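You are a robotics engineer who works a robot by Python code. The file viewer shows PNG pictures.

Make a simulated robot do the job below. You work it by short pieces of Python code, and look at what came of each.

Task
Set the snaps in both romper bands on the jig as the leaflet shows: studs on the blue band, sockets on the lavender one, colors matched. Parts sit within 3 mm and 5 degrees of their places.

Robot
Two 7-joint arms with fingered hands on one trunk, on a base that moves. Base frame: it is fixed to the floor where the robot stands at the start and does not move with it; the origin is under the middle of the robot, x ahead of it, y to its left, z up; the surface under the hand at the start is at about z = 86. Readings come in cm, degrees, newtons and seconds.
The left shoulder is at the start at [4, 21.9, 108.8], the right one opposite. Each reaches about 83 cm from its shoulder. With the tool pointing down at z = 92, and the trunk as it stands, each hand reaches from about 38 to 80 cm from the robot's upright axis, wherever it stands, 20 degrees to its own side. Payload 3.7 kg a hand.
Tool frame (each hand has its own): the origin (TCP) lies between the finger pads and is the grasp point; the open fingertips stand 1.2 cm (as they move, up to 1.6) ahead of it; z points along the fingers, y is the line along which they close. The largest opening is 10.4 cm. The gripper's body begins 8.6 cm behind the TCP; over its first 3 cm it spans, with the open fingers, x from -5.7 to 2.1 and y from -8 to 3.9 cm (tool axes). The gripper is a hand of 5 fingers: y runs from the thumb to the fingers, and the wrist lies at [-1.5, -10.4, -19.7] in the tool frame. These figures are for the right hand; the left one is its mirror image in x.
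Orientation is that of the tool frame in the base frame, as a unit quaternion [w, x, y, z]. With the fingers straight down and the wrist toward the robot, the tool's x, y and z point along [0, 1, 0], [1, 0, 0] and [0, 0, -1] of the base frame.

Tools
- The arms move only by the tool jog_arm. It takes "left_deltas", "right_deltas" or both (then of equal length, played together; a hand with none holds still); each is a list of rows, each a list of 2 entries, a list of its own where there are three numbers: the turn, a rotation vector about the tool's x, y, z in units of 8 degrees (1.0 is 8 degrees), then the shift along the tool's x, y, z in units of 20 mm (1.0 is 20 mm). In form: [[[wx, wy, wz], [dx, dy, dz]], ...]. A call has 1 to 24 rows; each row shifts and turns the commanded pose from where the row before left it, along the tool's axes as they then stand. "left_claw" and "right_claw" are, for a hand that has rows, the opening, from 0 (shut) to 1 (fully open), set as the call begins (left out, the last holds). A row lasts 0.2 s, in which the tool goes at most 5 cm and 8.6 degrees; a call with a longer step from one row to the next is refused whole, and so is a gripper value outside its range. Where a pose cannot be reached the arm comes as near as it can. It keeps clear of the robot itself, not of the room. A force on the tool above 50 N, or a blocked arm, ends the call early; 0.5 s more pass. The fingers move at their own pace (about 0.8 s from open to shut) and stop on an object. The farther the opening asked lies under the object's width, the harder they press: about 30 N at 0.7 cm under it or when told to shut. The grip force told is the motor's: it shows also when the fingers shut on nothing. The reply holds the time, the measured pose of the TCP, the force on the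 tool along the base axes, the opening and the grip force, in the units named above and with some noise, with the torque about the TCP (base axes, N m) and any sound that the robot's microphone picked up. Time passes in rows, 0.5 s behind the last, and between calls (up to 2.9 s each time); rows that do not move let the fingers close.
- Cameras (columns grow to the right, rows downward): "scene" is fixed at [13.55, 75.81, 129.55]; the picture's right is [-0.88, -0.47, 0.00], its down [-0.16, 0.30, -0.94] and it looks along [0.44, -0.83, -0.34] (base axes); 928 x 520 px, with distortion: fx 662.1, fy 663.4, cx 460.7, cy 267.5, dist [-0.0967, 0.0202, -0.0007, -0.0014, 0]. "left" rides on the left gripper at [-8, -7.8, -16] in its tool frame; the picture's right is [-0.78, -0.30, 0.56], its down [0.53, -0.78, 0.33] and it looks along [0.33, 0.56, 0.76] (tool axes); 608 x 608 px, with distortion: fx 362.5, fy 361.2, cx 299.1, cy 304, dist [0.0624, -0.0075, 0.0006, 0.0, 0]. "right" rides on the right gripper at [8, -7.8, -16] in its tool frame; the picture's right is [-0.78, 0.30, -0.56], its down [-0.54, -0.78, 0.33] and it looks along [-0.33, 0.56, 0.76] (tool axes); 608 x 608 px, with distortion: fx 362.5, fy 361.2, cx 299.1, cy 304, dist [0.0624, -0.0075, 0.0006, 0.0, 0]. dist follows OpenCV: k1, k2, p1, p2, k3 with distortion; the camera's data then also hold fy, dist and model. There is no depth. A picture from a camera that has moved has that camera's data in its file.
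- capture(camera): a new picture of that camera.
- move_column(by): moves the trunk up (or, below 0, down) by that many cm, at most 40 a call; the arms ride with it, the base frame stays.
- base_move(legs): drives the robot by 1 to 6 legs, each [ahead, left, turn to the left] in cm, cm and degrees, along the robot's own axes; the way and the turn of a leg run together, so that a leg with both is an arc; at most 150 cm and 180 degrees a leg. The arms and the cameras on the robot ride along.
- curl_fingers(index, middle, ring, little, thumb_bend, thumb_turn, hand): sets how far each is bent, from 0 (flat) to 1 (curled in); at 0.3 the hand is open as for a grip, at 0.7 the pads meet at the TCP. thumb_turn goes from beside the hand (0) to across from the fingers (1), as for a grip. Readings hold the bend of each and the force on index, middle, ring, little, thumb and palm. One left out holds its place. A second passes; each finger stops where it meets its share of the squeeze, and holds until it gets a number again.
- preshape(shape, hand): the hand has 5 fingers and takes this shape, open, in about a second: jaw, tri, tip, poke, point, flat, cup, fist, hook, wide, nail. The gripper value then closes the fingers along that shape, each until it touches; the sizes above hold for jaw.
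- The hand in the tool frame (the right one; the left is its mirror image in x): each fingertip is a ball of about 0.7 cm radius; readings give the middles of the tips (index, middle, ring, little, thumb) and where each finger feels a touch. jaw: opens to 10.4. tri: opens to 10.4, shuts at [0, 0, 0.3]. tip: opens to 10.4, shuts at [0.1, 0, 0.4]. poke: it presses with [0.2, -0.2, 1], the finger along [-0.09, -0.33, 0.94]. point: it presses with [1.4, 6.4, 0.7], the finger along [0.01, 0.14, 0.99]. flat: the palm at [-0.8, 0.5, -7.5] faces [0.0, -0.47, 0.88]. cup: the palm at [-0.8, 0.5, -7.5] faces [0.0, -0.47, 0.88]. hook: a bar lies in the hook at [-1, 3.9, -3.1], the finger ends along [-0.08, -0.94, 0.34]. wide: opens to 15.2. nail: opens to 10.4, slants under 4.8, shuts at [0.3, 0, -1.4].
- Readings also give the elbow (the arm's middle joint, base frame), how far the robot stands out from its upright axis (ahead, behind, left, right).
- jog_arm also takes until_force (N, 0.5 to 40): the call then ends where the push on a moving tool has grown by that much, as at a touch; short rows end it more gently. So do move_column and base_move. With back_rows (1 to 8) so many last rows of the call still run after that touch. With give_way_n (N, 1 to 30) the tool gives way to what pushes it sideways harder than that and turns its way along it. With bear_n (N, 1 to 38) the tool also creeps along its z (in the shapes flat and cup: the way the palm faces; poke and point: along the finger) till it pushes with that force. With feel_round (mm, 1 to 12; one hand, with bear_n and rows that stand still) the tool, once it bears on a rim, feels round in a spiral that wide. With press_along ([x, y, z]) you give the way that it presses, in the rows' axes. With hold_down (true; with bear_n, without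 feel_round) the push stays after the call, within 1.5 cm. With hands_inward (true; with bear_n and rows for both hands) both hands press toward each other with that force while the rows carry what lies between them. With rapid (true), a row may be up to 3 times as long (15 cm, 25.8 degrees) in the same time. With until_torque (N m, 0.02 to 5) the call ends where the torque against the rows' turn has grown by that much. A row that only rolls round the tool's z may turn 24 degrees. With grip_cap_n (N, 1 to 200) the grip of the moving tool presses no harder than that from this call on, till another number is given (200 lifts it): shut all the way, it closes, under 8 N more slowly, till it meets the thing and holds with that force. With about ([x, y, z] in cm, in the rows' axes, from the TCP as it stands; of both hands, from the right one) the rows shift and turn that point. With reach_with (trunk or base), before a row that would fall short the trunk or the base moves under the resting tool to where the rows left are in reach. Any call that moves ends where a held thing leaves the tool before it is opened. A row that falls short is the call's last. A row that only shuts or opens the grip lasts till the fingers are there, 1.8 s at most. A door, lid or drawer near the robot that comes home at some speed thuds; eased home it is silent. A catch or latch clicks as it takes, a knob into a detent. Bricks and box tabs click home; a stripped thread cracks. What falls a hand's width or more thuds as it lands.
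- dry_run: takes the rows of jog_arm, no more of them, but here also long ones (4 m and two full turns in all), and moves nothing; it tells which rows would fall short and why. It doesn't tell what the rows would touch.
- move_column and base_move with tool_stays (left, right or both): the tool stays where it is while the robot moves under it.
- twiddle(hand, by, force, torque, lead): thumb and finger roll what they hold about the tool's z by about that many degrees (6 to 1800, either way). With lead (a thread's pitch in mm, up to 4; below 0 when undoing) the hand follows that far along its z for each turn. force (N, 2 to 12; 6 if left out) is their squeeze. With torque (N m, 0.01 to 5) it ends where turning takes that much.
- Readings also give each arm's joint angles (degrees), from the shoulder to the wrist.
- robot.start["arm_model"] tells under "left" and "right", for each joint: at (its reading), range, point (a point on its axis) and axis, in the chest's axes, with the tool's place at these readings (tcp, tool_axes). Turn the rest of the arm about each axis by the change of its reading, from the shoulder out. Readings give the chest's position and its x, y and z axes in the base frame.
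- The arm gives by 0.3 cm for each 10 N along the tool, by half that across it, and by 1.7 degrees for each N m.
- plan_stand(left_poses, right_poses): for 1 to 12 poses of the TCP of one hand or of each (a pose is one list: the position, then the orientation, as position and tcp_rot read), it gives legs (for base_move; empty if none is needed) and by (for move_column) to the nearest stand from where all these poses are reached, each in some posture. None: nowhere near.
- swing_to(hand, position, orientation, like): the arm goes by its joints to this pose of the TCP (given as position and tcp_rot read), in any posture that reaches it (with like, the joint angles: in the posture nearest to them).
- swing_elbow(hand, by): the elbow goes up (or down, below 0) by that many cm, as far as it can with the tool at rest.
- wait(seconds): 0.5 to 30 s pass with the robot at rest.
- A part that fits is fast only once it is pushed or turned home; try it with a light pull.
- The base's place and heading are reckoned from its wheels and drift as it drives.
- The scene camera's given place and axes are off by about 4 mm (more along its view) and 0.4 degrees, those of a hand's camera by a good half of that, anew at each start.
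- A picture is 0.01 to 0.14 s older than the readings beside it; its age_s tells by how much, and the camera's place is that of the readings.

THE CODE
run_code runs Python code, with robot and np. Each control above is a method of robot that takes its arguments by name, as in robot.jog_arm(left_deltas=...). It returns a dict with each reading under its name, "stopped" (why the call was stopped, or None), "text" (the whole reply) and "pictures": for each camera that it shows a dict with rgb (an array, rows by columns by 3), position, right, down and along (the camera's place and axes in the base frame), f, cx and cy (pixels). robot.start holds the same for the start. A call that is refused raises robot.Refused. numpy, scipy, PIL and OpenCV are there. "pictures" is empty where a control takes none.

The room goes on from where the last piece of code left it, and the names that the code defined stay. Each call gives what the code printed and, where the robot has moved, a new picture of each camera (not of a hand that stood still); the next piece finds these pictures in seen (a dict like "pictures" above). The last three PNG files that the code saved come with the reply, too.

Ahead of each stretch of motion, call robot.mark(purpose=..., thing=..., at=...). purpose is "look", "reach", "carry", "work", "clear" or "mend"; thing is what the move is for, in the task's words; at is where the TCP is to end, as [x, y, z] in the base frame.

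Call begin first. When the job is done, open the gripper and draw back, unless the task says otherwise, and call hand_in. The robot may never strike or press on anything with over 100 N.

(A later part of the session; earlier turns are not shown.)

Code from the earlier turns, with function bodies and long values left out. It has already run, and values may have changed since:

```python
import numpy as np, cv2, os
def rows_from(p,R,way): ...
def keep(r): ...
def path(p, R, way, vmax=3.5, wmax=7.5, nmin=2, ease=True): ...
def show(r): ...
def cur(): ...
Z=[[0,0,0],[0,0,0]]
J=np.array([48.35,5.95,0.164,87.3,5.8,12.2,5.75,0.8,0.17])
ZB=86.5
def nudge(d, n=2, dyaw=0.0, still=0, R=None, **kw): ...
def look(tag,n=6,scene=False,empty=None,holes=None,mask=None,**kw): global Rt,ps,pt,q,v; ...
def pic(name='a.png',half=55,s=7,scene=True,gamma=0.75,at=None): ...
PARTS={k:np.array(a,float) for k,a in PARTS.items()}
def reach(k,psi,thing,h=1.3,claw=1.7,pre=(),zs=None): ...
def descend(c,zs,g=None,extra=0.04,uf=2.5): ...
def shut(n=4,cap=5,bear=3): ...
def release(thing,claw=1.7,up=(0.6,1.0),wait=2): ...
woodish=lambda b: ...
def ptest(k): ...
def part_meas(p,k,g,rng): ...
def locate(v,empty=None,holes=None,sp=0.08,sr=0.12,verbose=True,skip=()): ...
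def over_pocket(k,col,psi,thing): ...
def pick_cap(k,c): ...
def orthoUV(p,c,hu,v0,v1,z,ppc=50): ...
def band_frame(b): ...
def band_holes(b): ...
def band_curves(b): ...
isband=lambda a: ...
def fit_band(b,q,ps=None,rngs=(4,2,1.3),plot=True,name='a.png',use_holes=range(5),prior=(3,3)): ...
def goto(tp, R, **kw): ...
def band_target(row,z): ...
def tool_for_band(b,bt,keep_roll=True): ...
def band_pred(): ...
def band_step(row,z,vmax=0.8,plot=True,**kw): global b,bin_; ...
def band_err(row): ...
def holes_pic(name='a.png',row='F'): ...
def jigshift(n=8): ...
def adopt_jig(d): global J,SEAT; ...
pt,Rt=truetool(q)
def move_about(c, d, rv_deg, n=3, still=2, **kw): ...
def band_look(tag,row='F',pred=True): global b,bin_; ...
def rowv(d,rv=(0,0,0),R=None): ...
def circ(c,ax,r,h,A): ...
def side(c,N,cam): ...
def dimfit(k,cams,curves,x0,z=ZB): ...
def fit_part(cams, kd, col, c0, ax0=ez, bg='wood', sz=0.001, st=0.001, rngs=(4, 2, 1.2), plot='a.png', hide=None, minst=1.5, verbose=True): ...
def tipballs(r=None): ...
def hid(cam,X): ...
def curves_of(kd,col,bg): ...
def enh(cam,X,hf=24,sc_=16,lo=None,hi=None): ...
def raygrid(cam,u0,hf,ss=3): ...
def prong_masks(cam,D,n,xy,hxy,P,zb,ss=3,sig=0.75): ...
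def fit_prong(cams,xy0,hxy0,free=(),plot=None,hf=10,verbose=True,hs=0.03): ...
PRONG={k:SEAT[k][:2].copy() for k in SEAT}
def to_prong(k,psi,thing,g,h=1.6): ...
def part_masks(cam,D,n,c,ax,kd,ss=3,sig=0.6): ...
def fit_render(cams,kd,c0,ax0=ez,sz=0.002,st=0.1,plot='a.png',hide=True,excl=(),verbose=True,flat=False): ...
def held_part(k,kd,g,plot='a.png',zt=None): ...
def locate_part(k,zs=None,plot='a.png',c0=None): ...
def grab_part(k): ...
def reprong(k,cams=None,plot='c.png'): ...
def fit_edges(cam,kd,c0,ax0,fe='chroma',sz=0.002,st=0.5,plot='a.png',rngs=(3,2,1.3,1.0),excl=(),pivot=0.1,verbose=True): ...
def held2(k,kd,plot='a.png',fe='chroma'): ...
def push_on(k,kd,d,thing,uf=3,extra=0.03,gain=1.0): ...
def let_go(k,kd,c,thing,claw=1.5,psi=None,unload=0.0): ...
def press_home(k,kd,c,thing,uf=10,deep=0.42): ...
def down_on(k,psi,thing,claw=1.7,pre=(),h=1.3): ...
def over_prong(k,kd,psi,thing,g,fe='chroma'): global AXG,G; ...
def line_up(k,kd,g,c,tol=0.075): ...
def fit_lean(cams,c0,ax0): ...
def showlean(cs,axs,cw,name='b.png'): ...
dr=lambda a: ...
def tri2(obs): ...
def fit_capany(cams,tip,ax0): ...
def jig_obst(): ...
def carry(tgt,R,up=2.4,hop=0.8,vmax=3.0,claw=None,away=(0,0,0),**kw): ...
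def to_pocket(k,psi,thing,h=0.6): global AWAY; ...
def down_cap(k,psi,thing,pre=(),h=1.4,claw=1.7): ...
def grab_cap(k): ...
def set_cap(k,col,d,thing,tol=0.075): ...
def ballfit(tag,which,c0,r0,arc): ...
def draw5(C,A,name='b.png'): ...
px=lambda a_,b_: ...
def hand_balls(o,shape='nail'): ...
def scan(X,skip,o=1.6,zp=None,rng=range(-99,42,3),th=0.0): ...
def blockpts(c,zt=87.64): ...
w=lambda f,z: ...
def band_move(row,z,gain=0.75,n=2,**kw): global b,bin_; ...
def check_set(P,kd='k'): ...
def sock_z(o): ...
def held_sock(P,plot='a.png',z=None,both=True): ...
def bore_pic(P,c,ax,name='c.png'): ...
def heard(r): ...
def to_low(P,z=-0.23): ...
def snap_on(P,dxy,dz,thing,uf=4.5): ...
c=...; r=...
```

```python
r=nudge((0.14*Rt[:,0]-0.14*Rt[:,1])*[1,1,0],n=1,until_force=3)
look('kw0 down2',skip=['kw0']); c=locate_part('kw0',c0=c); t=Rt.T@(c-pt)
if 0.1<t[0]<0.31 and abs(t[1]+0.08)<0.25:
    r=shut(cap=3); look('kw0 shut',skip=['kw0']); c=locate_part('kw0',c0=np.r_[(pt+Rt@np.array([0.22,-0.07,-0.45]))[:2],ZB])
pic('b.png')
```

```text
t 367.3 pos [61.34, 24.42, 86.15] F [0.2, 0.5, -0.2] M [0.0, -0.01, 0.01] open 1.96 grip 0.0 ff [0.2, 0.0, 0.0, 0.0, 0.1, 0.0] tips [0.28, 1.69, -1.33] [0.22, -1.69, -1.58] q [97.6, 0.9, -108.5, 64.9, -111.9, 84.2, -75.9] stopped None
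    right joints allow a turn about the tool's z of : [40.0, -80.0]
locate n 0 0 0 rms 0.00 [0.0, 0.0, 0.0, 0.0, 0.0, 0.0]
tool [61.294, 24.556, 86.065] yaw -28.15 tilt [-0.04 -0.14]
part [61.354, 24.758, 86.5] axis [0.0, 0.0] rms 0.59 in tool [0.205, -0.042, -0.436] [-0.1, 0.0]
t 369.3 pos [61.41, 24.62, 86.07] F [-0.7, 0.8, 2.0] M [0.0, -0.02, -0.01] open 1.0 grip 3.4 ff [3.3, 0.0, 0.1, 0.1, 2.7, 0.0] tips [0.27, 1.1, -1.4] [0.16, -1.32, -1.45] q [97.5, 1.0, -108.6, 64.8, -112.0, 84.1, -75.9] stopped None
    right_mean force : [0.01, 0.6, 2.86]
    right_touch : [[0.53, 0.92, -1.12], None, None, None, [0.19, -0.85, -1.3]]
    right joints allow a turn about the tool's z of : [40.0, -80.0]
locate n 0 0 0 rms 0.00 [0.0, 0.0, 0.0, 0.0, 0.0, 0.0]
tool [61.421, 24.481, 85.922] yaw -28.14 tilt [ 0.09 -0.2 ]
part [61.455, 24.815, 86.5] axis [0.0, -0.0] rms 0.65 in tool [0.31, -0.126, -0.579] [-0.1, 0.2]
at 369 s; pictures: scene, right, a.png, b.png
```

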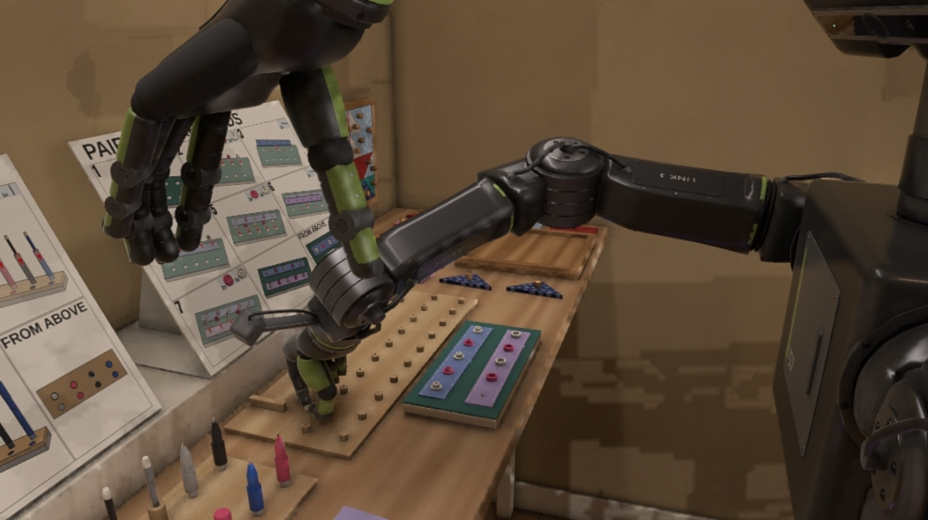

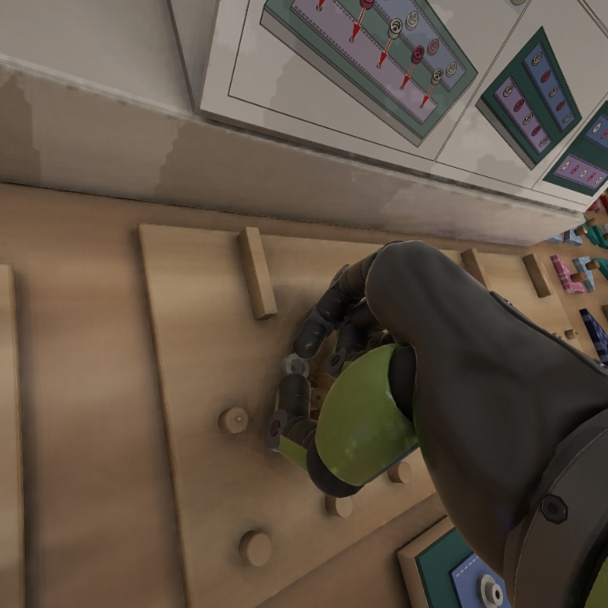

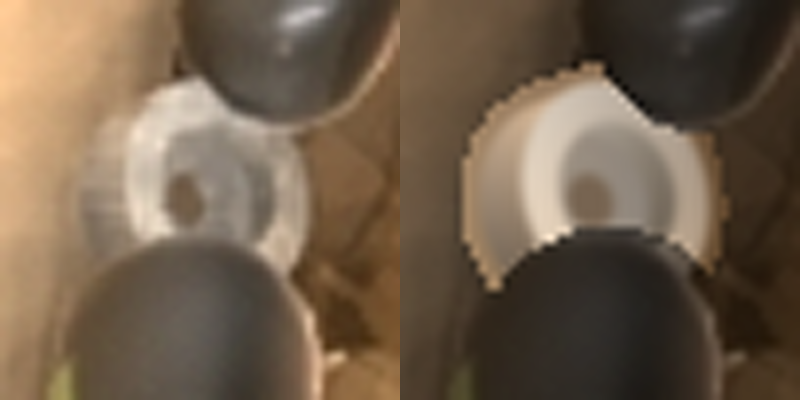

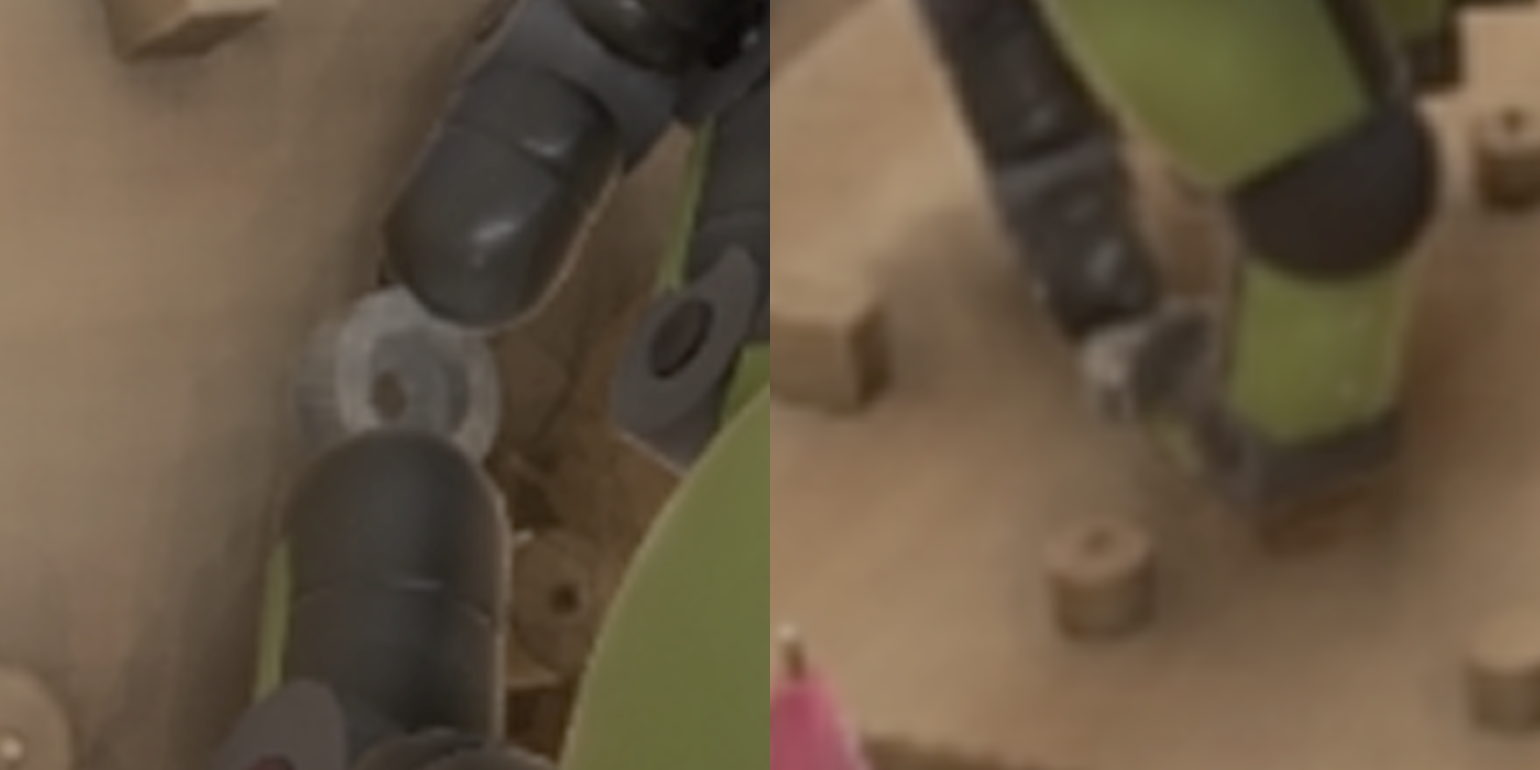

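```python
del PARTS['kw0']; SOCKG=np.array([0.24,-0.09,-0.3])
r=to_prong('N0',-3,'white socket',SOCKG,h=0.85); look('N0 above',n=10,scene=True)
if not (0.6<r['right_opening']<1.2) or r['stopped']: pic('b.png'); raise RuntimeError('hold changed')
print(PRONG['N0']); c,ax,d=held_sock('N0',z=-0.28); bore_pic('N0',c,ax)
```

```text
t 371.9 pos [44.31, 13.49, 88.74] F [0.5, -1.0, 0.6] M [0.03, 0.01, -0.02] open 0.95 grip 3.0 ff [1.8, 0.1, 0.1, 0.0, 1.9, 0.0] tips [0.27, 1.1, -1.4] [0.16, -1.32, -1.45] q [108.3, 32.8, -109.0, 128.7, -119.1, 84.9, -69.2] stopped None
    right_touch : [[0.26, 0.53, -0.96], None, None, None, [0.08, -0.73, -0.75]]
    right joints allow a turn about the tool's z of : [280.0, -70.0]
locate n 34 0 0 rms 0.51 [-0.061, -0.011, 0.183, -0.02, -0.059, -0.049]
tool [44.202, 13.48, 88.82] yaw -2.8 tilt [-0.16  0.15]
[44.28 13.78]
part [44.191, 13.698, 89.101] axis [-9.3, -0.2] rms 0.76 in tool [0.218, -0.023, -0.28] [-0.5, -9.5]
  to tip [ 0.08  0.09 -0.96]
at 372 s; pictures: scene, right, a.png, d.png, c.png
```

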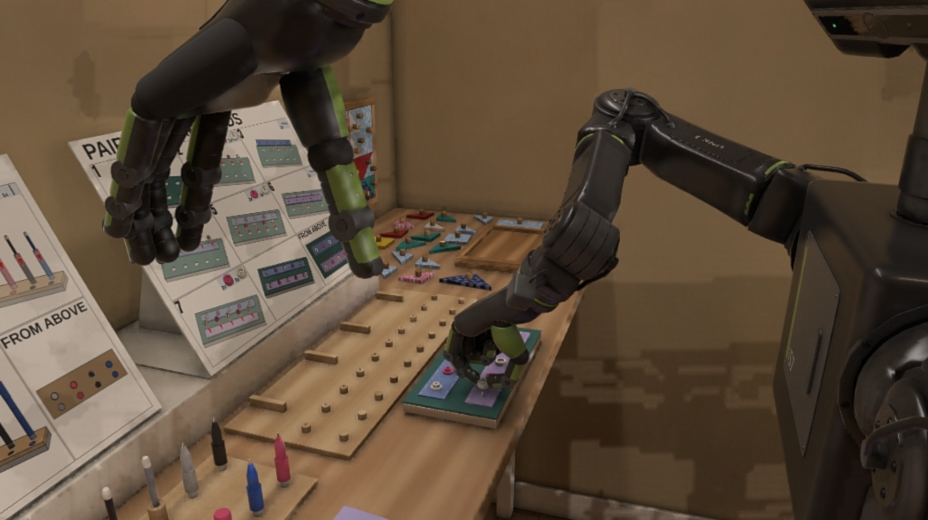

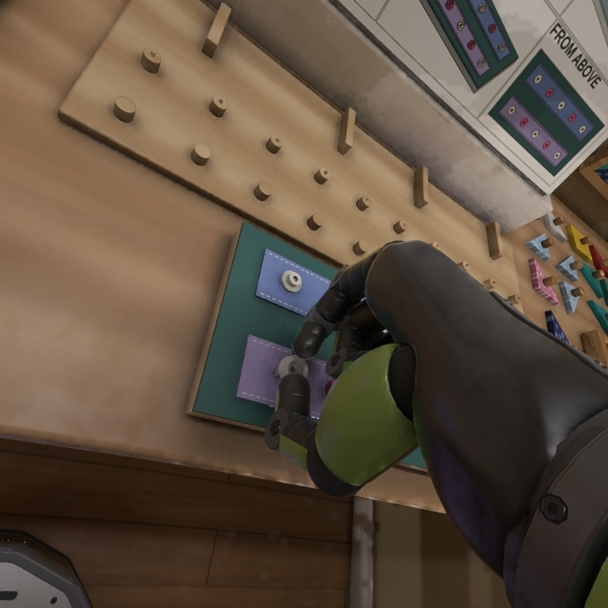

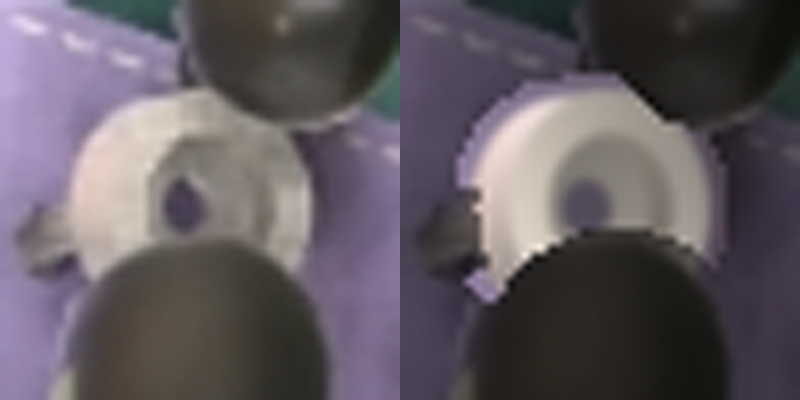

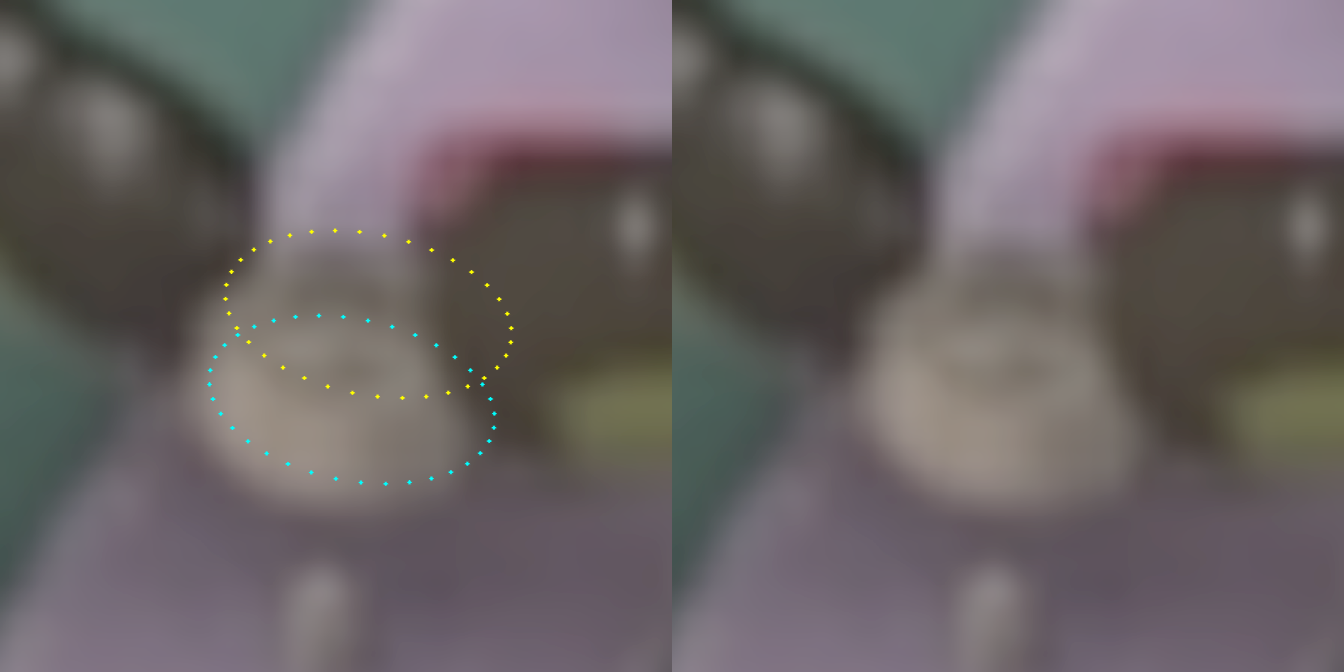

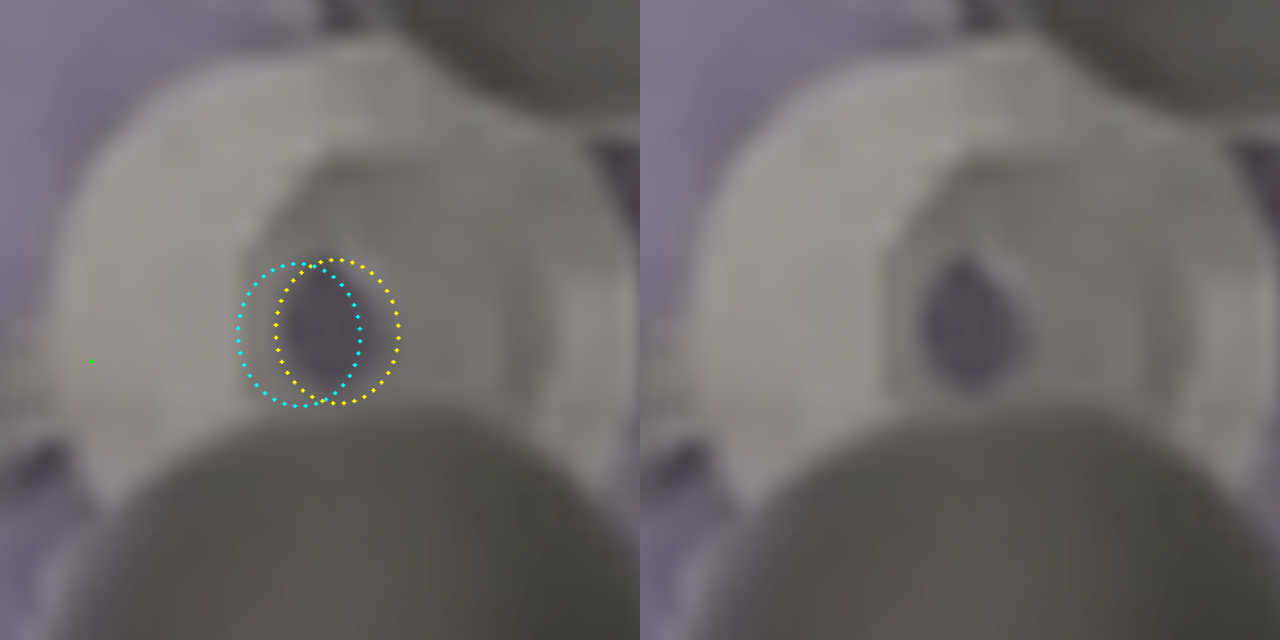

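```python
r=nudge(np.r_[0.05,0.08,-0.66],n=2,until_force=3)
look('N0 low',n=10,scene=True); c,ax,d=held_sock('N0',z=-0.23); bore_pic('N0',c,ax)
```

```text
t 372.7 pos [44.3, 13.57, 88.1] F [-0.5, -0.4, 0.5] M [0.0, -0.02, -0.02] open 0.95 grip 2.9 ff [1.8, 0.0, 0.0, 0.0, 1.9, 0.1] tips [0.27, 1.1, -1.4] [0.16, -1.32, -1.45] q [107.2, 32.4, -109.6, 128.2, -120.3, 84.6, -68.6] stopped None
    right_touch : [[0.16, 0.54, -1.0], None, None, None, [0.07, -0.85, -0.8]]
    right joints allow a turn about the tool's z of : [280.0, -70.0]
locate n 31 0 0 rms 0.40 [0.071, 0.037, 0.003, 0.034, -0.069, -0.123]
tool [44.306, 13.607, 87.993] yaw -2.91 tilt [-0.24  0.2 ]
part [44.321, 13.795, 88.225] axis [-9.1, 0.8] rms 0.80 in tool [0.189, 0.004, -0.231] [0.5, -9.4]
  to tip [-0.05 -0.01 -0.08]
at 373 s; pictures: scene, right, a.png, d.png, c.png
```

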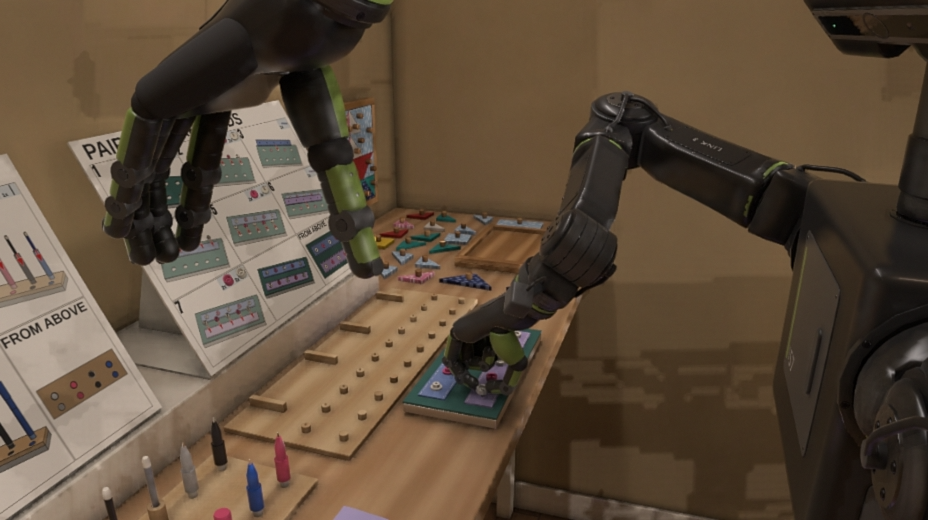

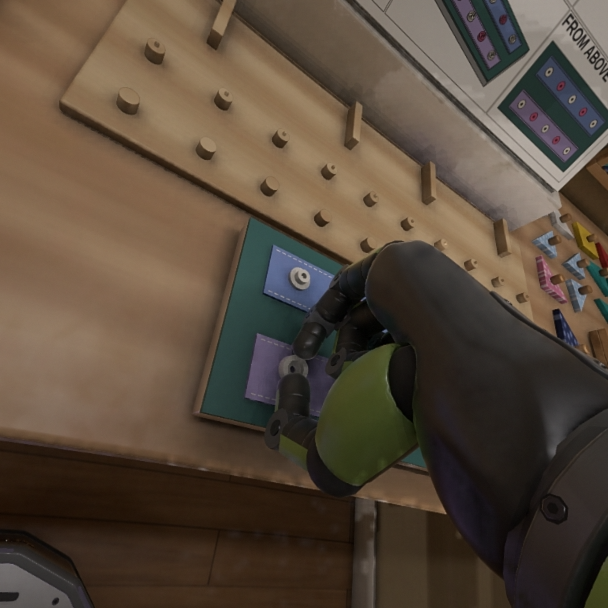

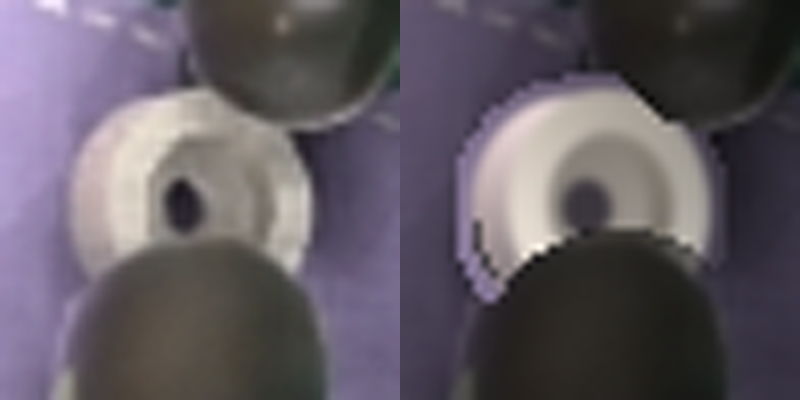

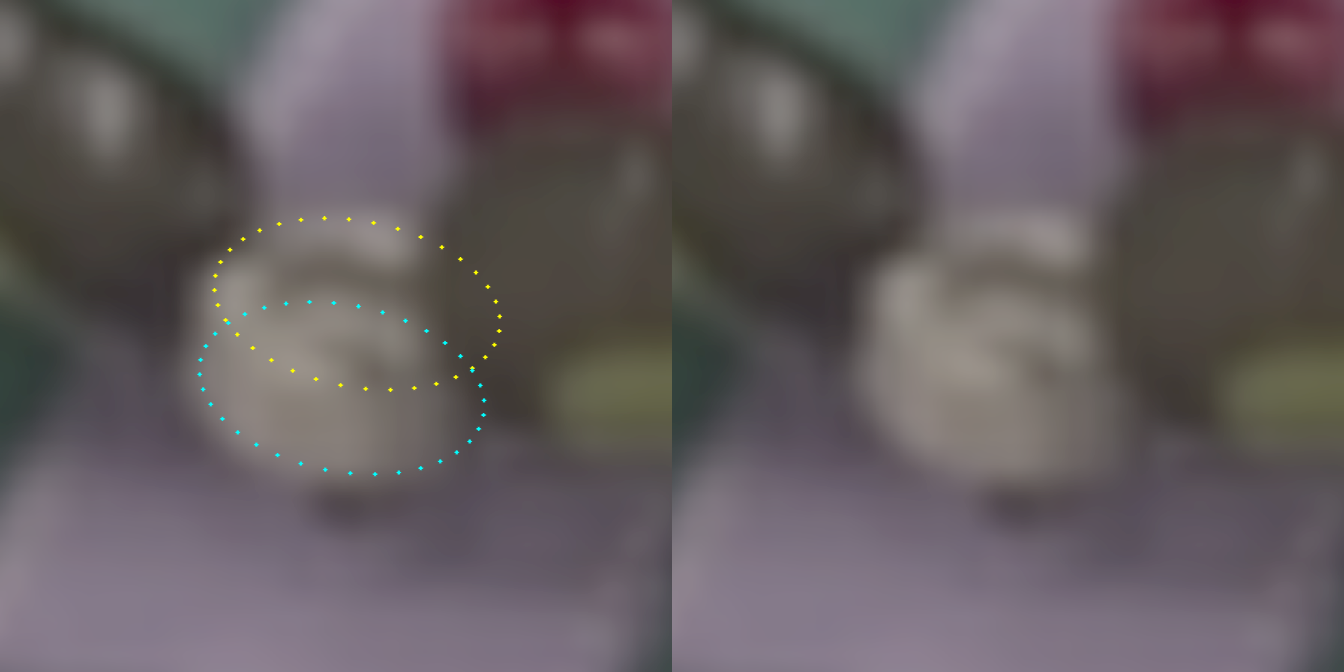

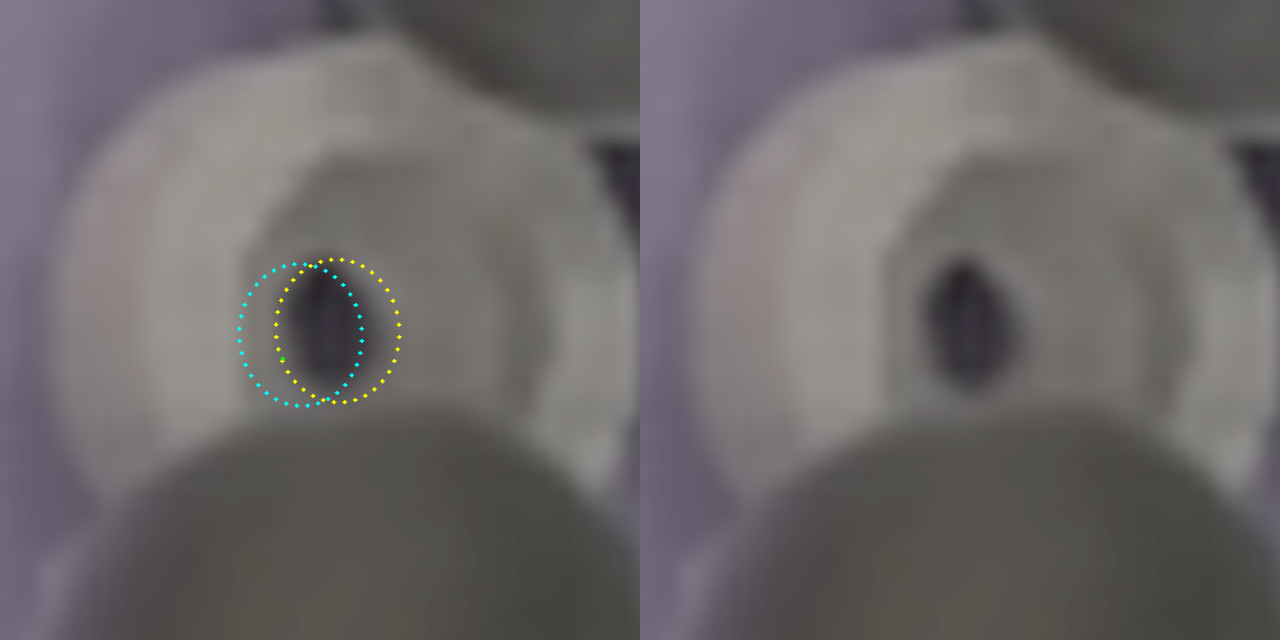

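```python
ok=snap_on('N0',np.array([-0.04,0.0]),d[2]-0.08,'white socket',uf=5); print(ok)
```

```text
t 374.2 pos [44.12, 13.6, 87.36] F [-0.9, 0.1, 2.9] M [0.02, 0.04, -0.01] open 1.0 grip 2.8 ff [2.8, 0.1, 0.1, 0.0, 5.1, 0.0] tips [0.27, 1.1, -1.4] [0.2, -1.26, -1.58] q [106.4, 32.1, -110.2, 128.1, -121.5, 84.4, -68.1] stopped None
    right_touch : [[0.16, 0.59, -1.04], None, None, None, [0.11, -0.68, -0.94]]
    right joints allow a turn about the tool's z of : [280.0, -70.0]
locate n 30 0 0 rms 0.36 [-0.039, -0.018, -0.003, -0.023, 0.024, 0.063]
tool [44.317, 13.631, 87.312] yaw -2.9 tilt [-0.21  0.19]
part [44.232, 14.132, 87.494] axis [-7.1, -11.5] rms 0.70 in tool [0.497, -0.111, -0.179] [-11.7, -6.7]
  to tip [ 0.04 -0.35  0.65]
False
at 374 s; pictures: scene, right, a.png, d.png, c.png
```

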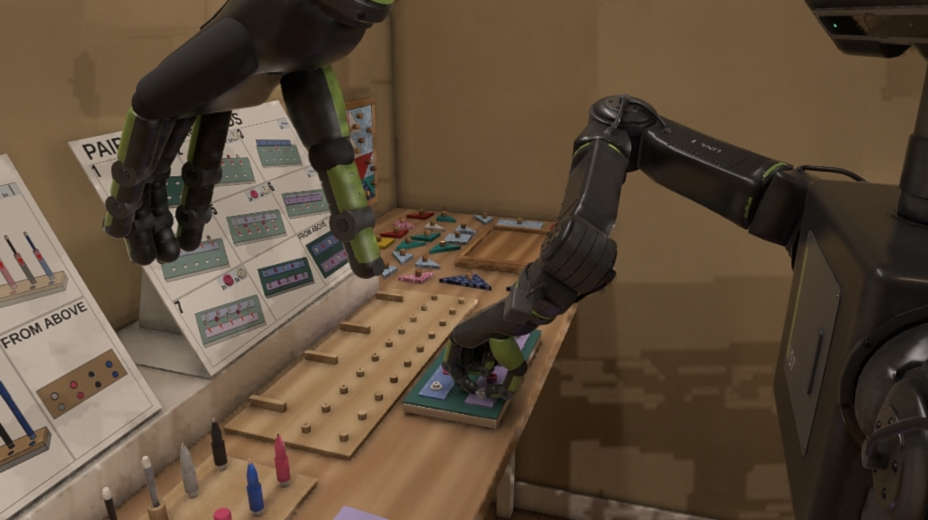

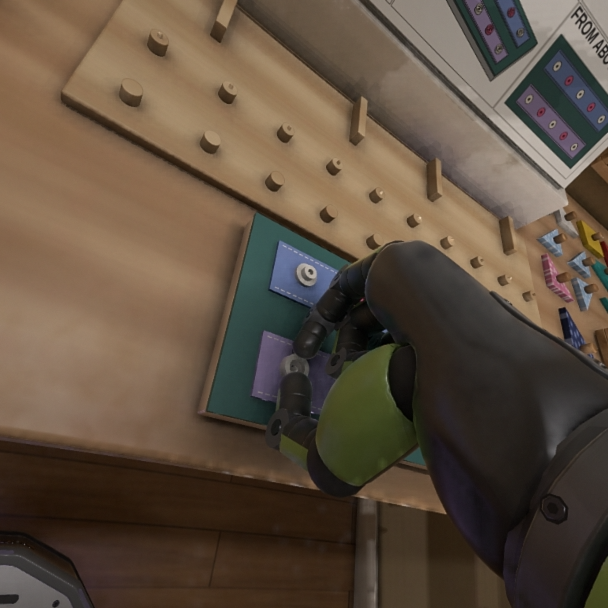

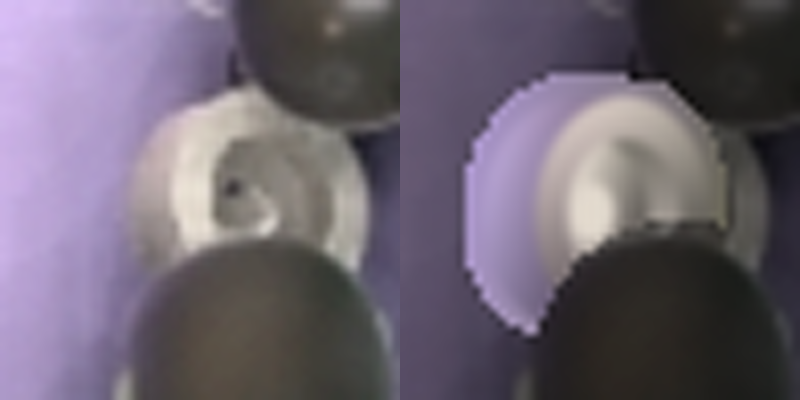

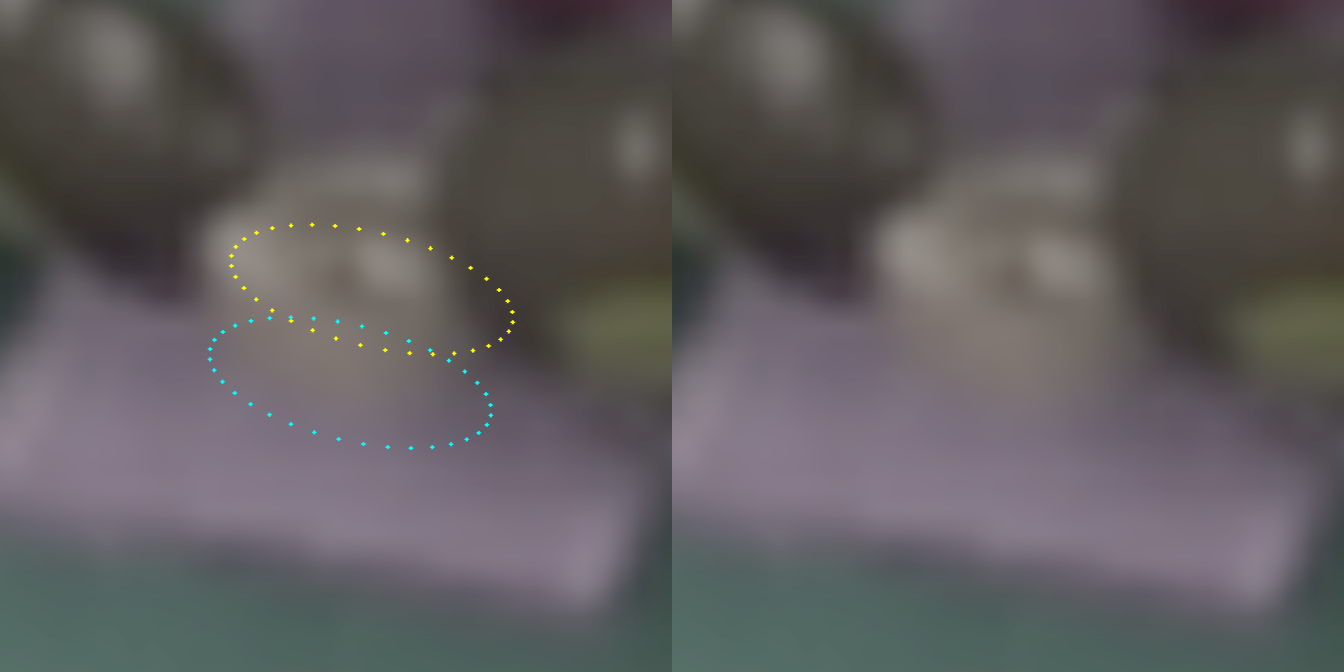

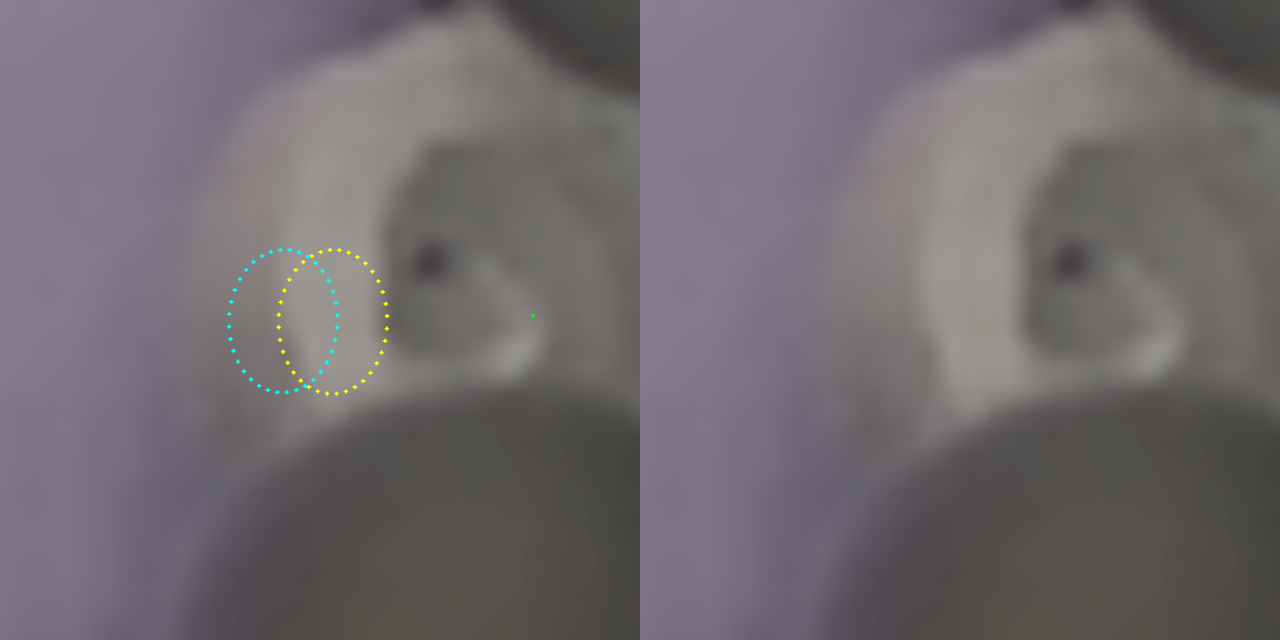

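```python
print(cur())
print(PRONG, J)
```

```text
(array([44.35, 13.64, 87.31]), array([[ 0.05,  1.  , -0.  ],
       [ 1.  , -0.05,  0.  ],
       [ 0.  , -0.  , -1.  ]]))
{'F0': array([49.95, 14.73]), 'F1': array([50.76, 10.68]), 'F2': array([51.34,  6.53]), 'F3': array([52.01,  2.3 ]), 'F4': array([52.7 , -1.77]), 'N0': array([44.28, 13.78]), 'N1': array([45.  ,  9.68]), 'N2': array([45.7,  5.5]), 'N3': array([46.42,  1.35]), 'N4': array([47.13, -2.81])} [48.55  5.98  0.16 87.34  5.8  12.2   5.81  0.8   0.28]
at 374 s; pictures: none, as the robot has not moved
```

```python
p,_=cur()
robot.mark(purpose='work',thing='white socket',at=[float(a) for a in p+[0,0,-0.2]])
r=keep(robot.jog_arm(right_deltas=[Z,rowv([0,0,-0.11]),rowv([0,0,-0.09])],grip_cap_n=7,until_force=7)); show(r)
print(heard(r))
```

```text
t 375.3 pos [44.13, 13.6, 87.36] F [0.0, 0.5, 7.5] M [0.0, 0.0, -0.01] open 0.84 grip 7.1 ff [7.3, 0.1, 0.0, 0.0, 8.9, 0.0] tips [0.27, 1.1, -1.22] [0.2, -1.26, -1.58] q [106.3, 32.2, -110.2, 128.2, -121.8, 84.4, -68.0] stopped None
    right_touch : [[0.11, 0.64, -0.93], None, None, None, [0.13, -0.77, -0.97]]
    right joints allow a turn about the tool's z of : [280.0, -70.0]
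    heard : snap
['heard: snap']
at 375 s; pictures: scene
```

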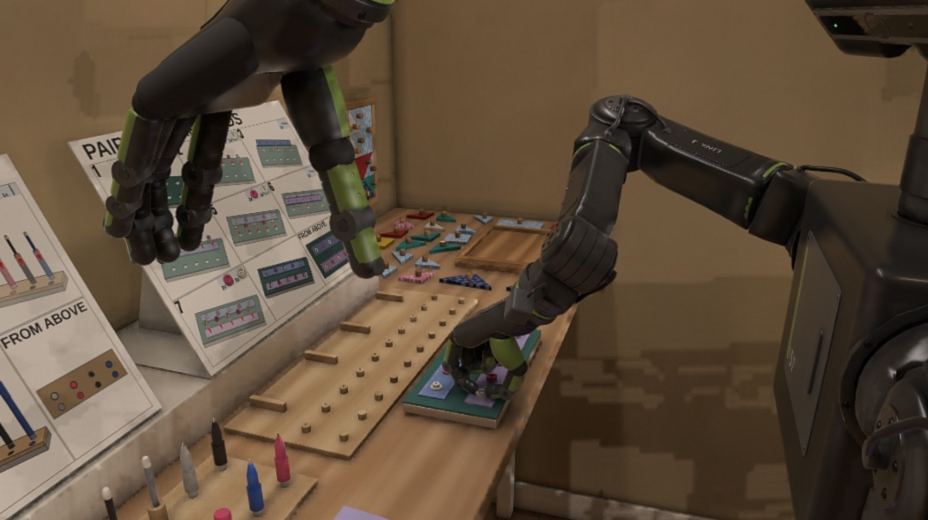

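```python
r=release('white socket',claw=1.9,up=(0.7,0.9),wait=1)
check_set('N0')
```

```text
t 377.9 pos [44.16, 13.48, 88.53] F [-0.5, 0.2, -0.1] M [0.0, 0.01, -0.02] open 1.91 grip 0.1 ff [0.0, 0.0, 0.0, 0.0, 0.0, 0.0] tips [0.47, 1.66, -1.35] [0.25, -1.7, -1.52] q [107.8, 32.6, -109.0, 128.5, -119.6, 85.0, -69.0] stopped None
    right joints allow a turn about the tool's z of : [280.0, -70.0]
locate n 33 0 0 rms 0.44 [-0.008, -0.121, 0.026, -0.049, 0.019, -0.081]
tool [44.232, 13.584, 88.654] yaw -2.91 tilt [-0.05  0.11]
part [44.347, 13.755, 87.572] axis [0.1, 0.9] rms 0.49 in tool [0.174, 0.108, 1.082] [1.0, 0.0]
from pocket [ 0.03 -0.04  0.23] over band -0.019
at 378 s; pictures: scene, right, a.png, b.png
```

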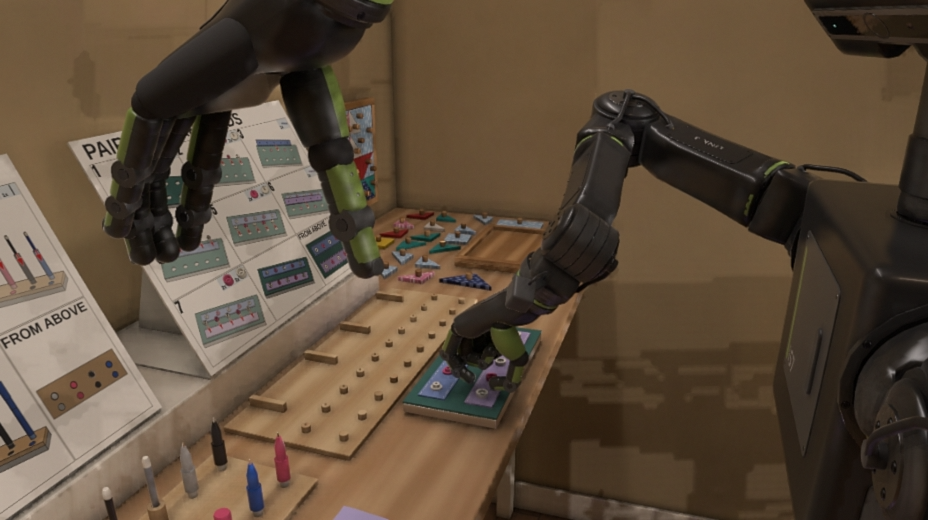

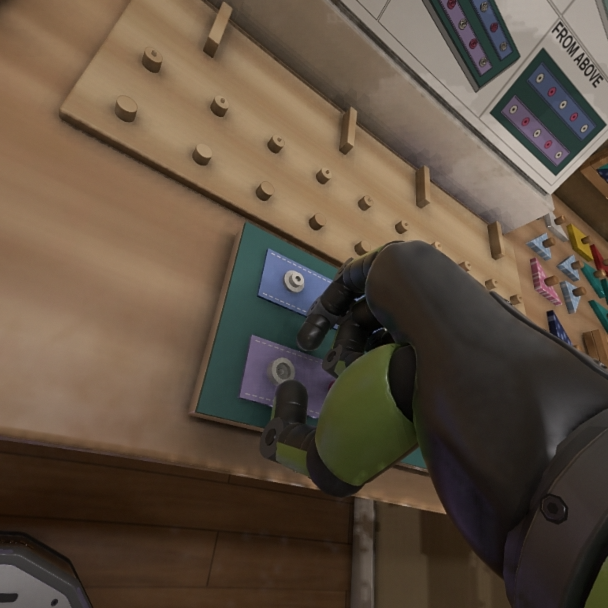

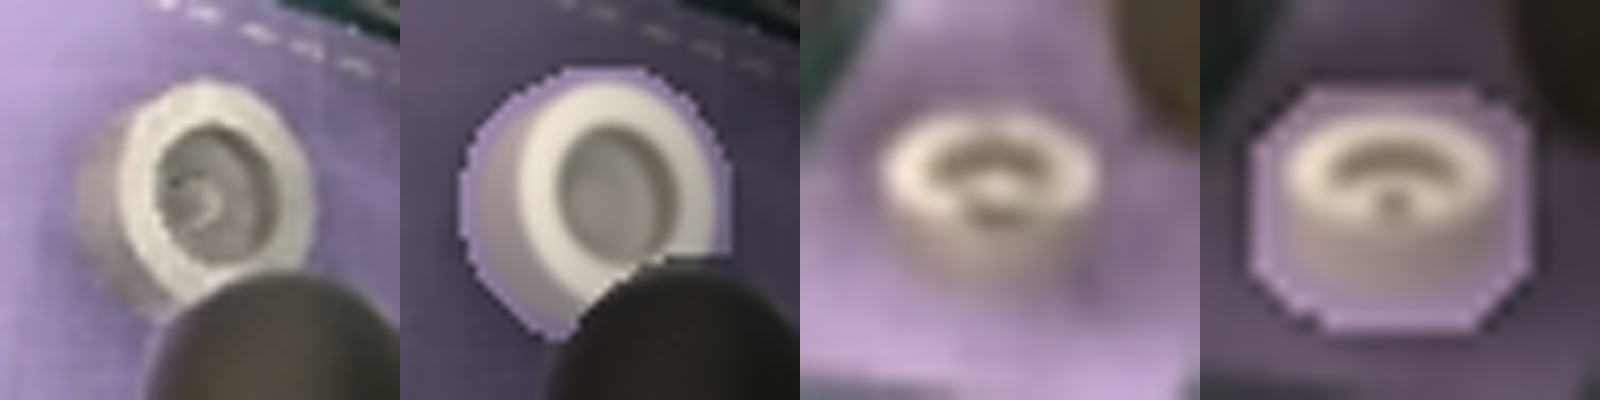

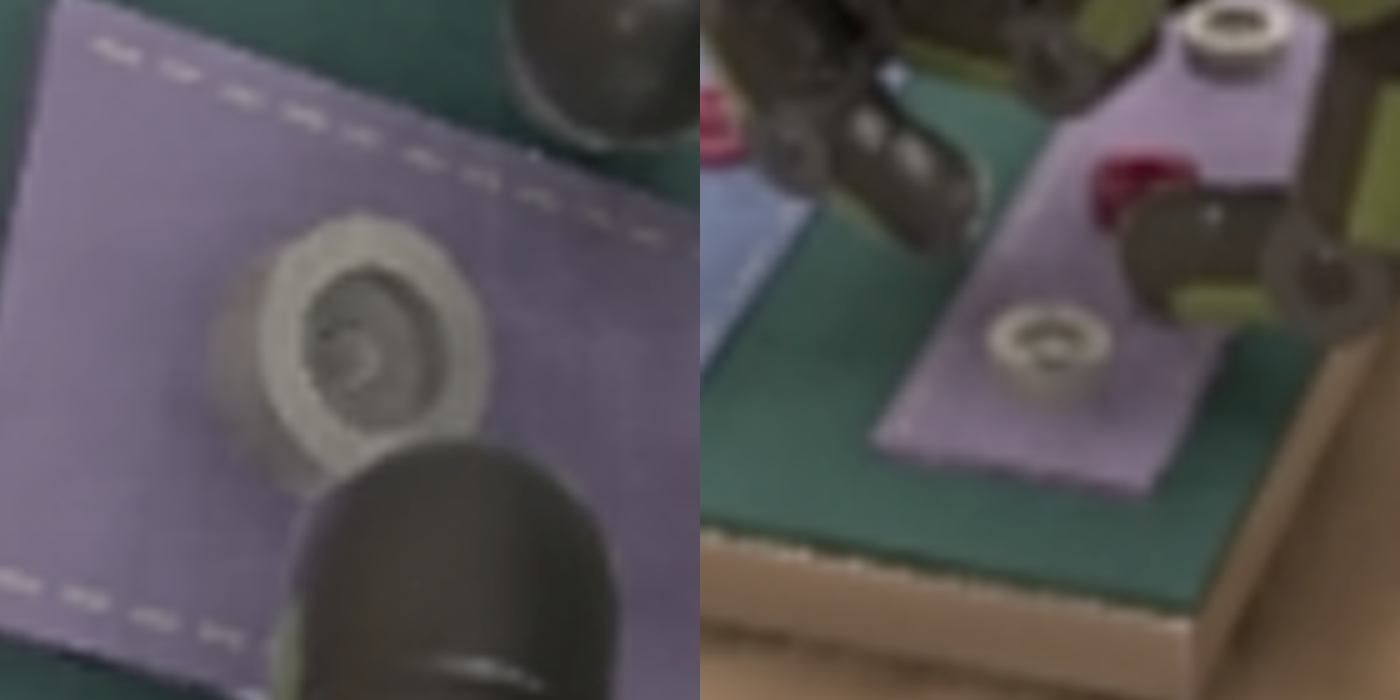

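```python
p,R=cur()
goal=np.array([40.0,-9.0,103.0])
p1=p+[-0.3,-0.5,5.0]
rows=rows_from(p,R,path(p,R,[(p1,R),(p1+[-1.2,-6,5],R),(goal,R)],3.5,7.5,2,True))
print(len(rows), robot.dry_run(right_deltas=rows)['text'])
```

```text
10 every row is in reach
right fingertips at the last pose, as now bent (base frame): [[41.8, -9.0, 104.2], [39.7, -10.2, 107.7], [39.2, -11.7, 108.5], [39.1, -12.8, 109.1], [38.4, -8.9, 104.4]]
at 378 s; pictures: scene
```

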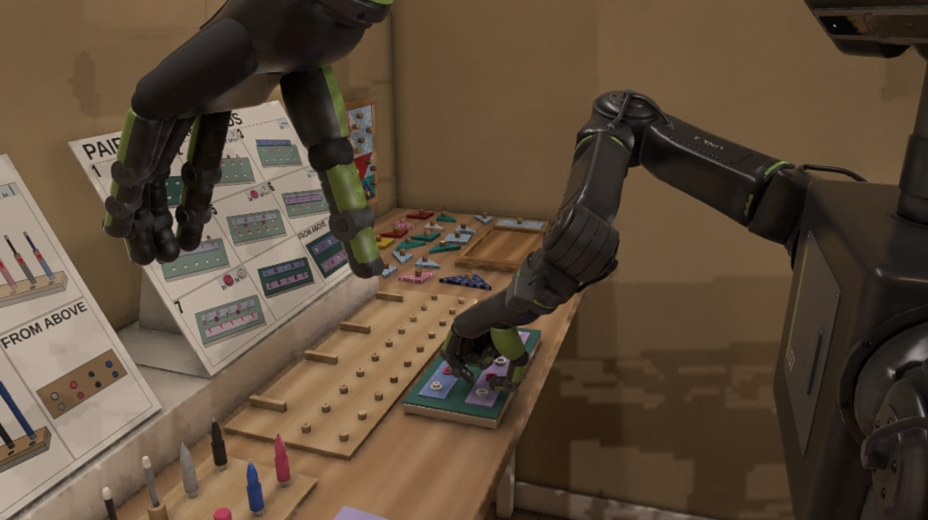

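```python
robot.mark(purpose='clear',thing='romper bands on the jig',at=[float(a) for a in goal])
r=keep(robot.jog_arm(right_deltas=rows[:3],right_claw=3.0/10.4)); show(r)
r=keep(robot.jog_arm(right_deltas=rows[3:],right_claw=1.0)); show(r)
```

```text
t 379.1 pos [43.43, 10.34, 95.57] F [0.2, 1.1, -0.4] M [-0.02, 0.04, -0.02] open 3.01 grip 0.1 ff [0.1, 0.1, 0.0, 0.0, 0.1, 0.0] tips [0.15, 2.21, -1.44] [0.19, -2.22, -1.53] q [116.3, 40.6, -102.6, 131.8, -108.4, 87.8, -77.0] stopped None
    right joints allow a turn about the tool's z of : [290.0, -60.0]
t 381.6 pos [40.03, -9.1, 102.8] F [-0.5, 0.0, 0.8] M [0.02, -0.02, 0.01] open 9.94 grip 0.1 ff [0.0, 0.0, 0.0, 0.0, 0.1, 0.0] tips [-0.06, 5.76, 0.16] [0.07, -5.88, 0.25] q [129.8, 84.0, -94.6, 137.5, -94.7, 94.3, -117.2] stopped None
    right joints allow a turn about the tool's z of : [300.0, -40.0]
at 382 s; pictures: scene, right
```

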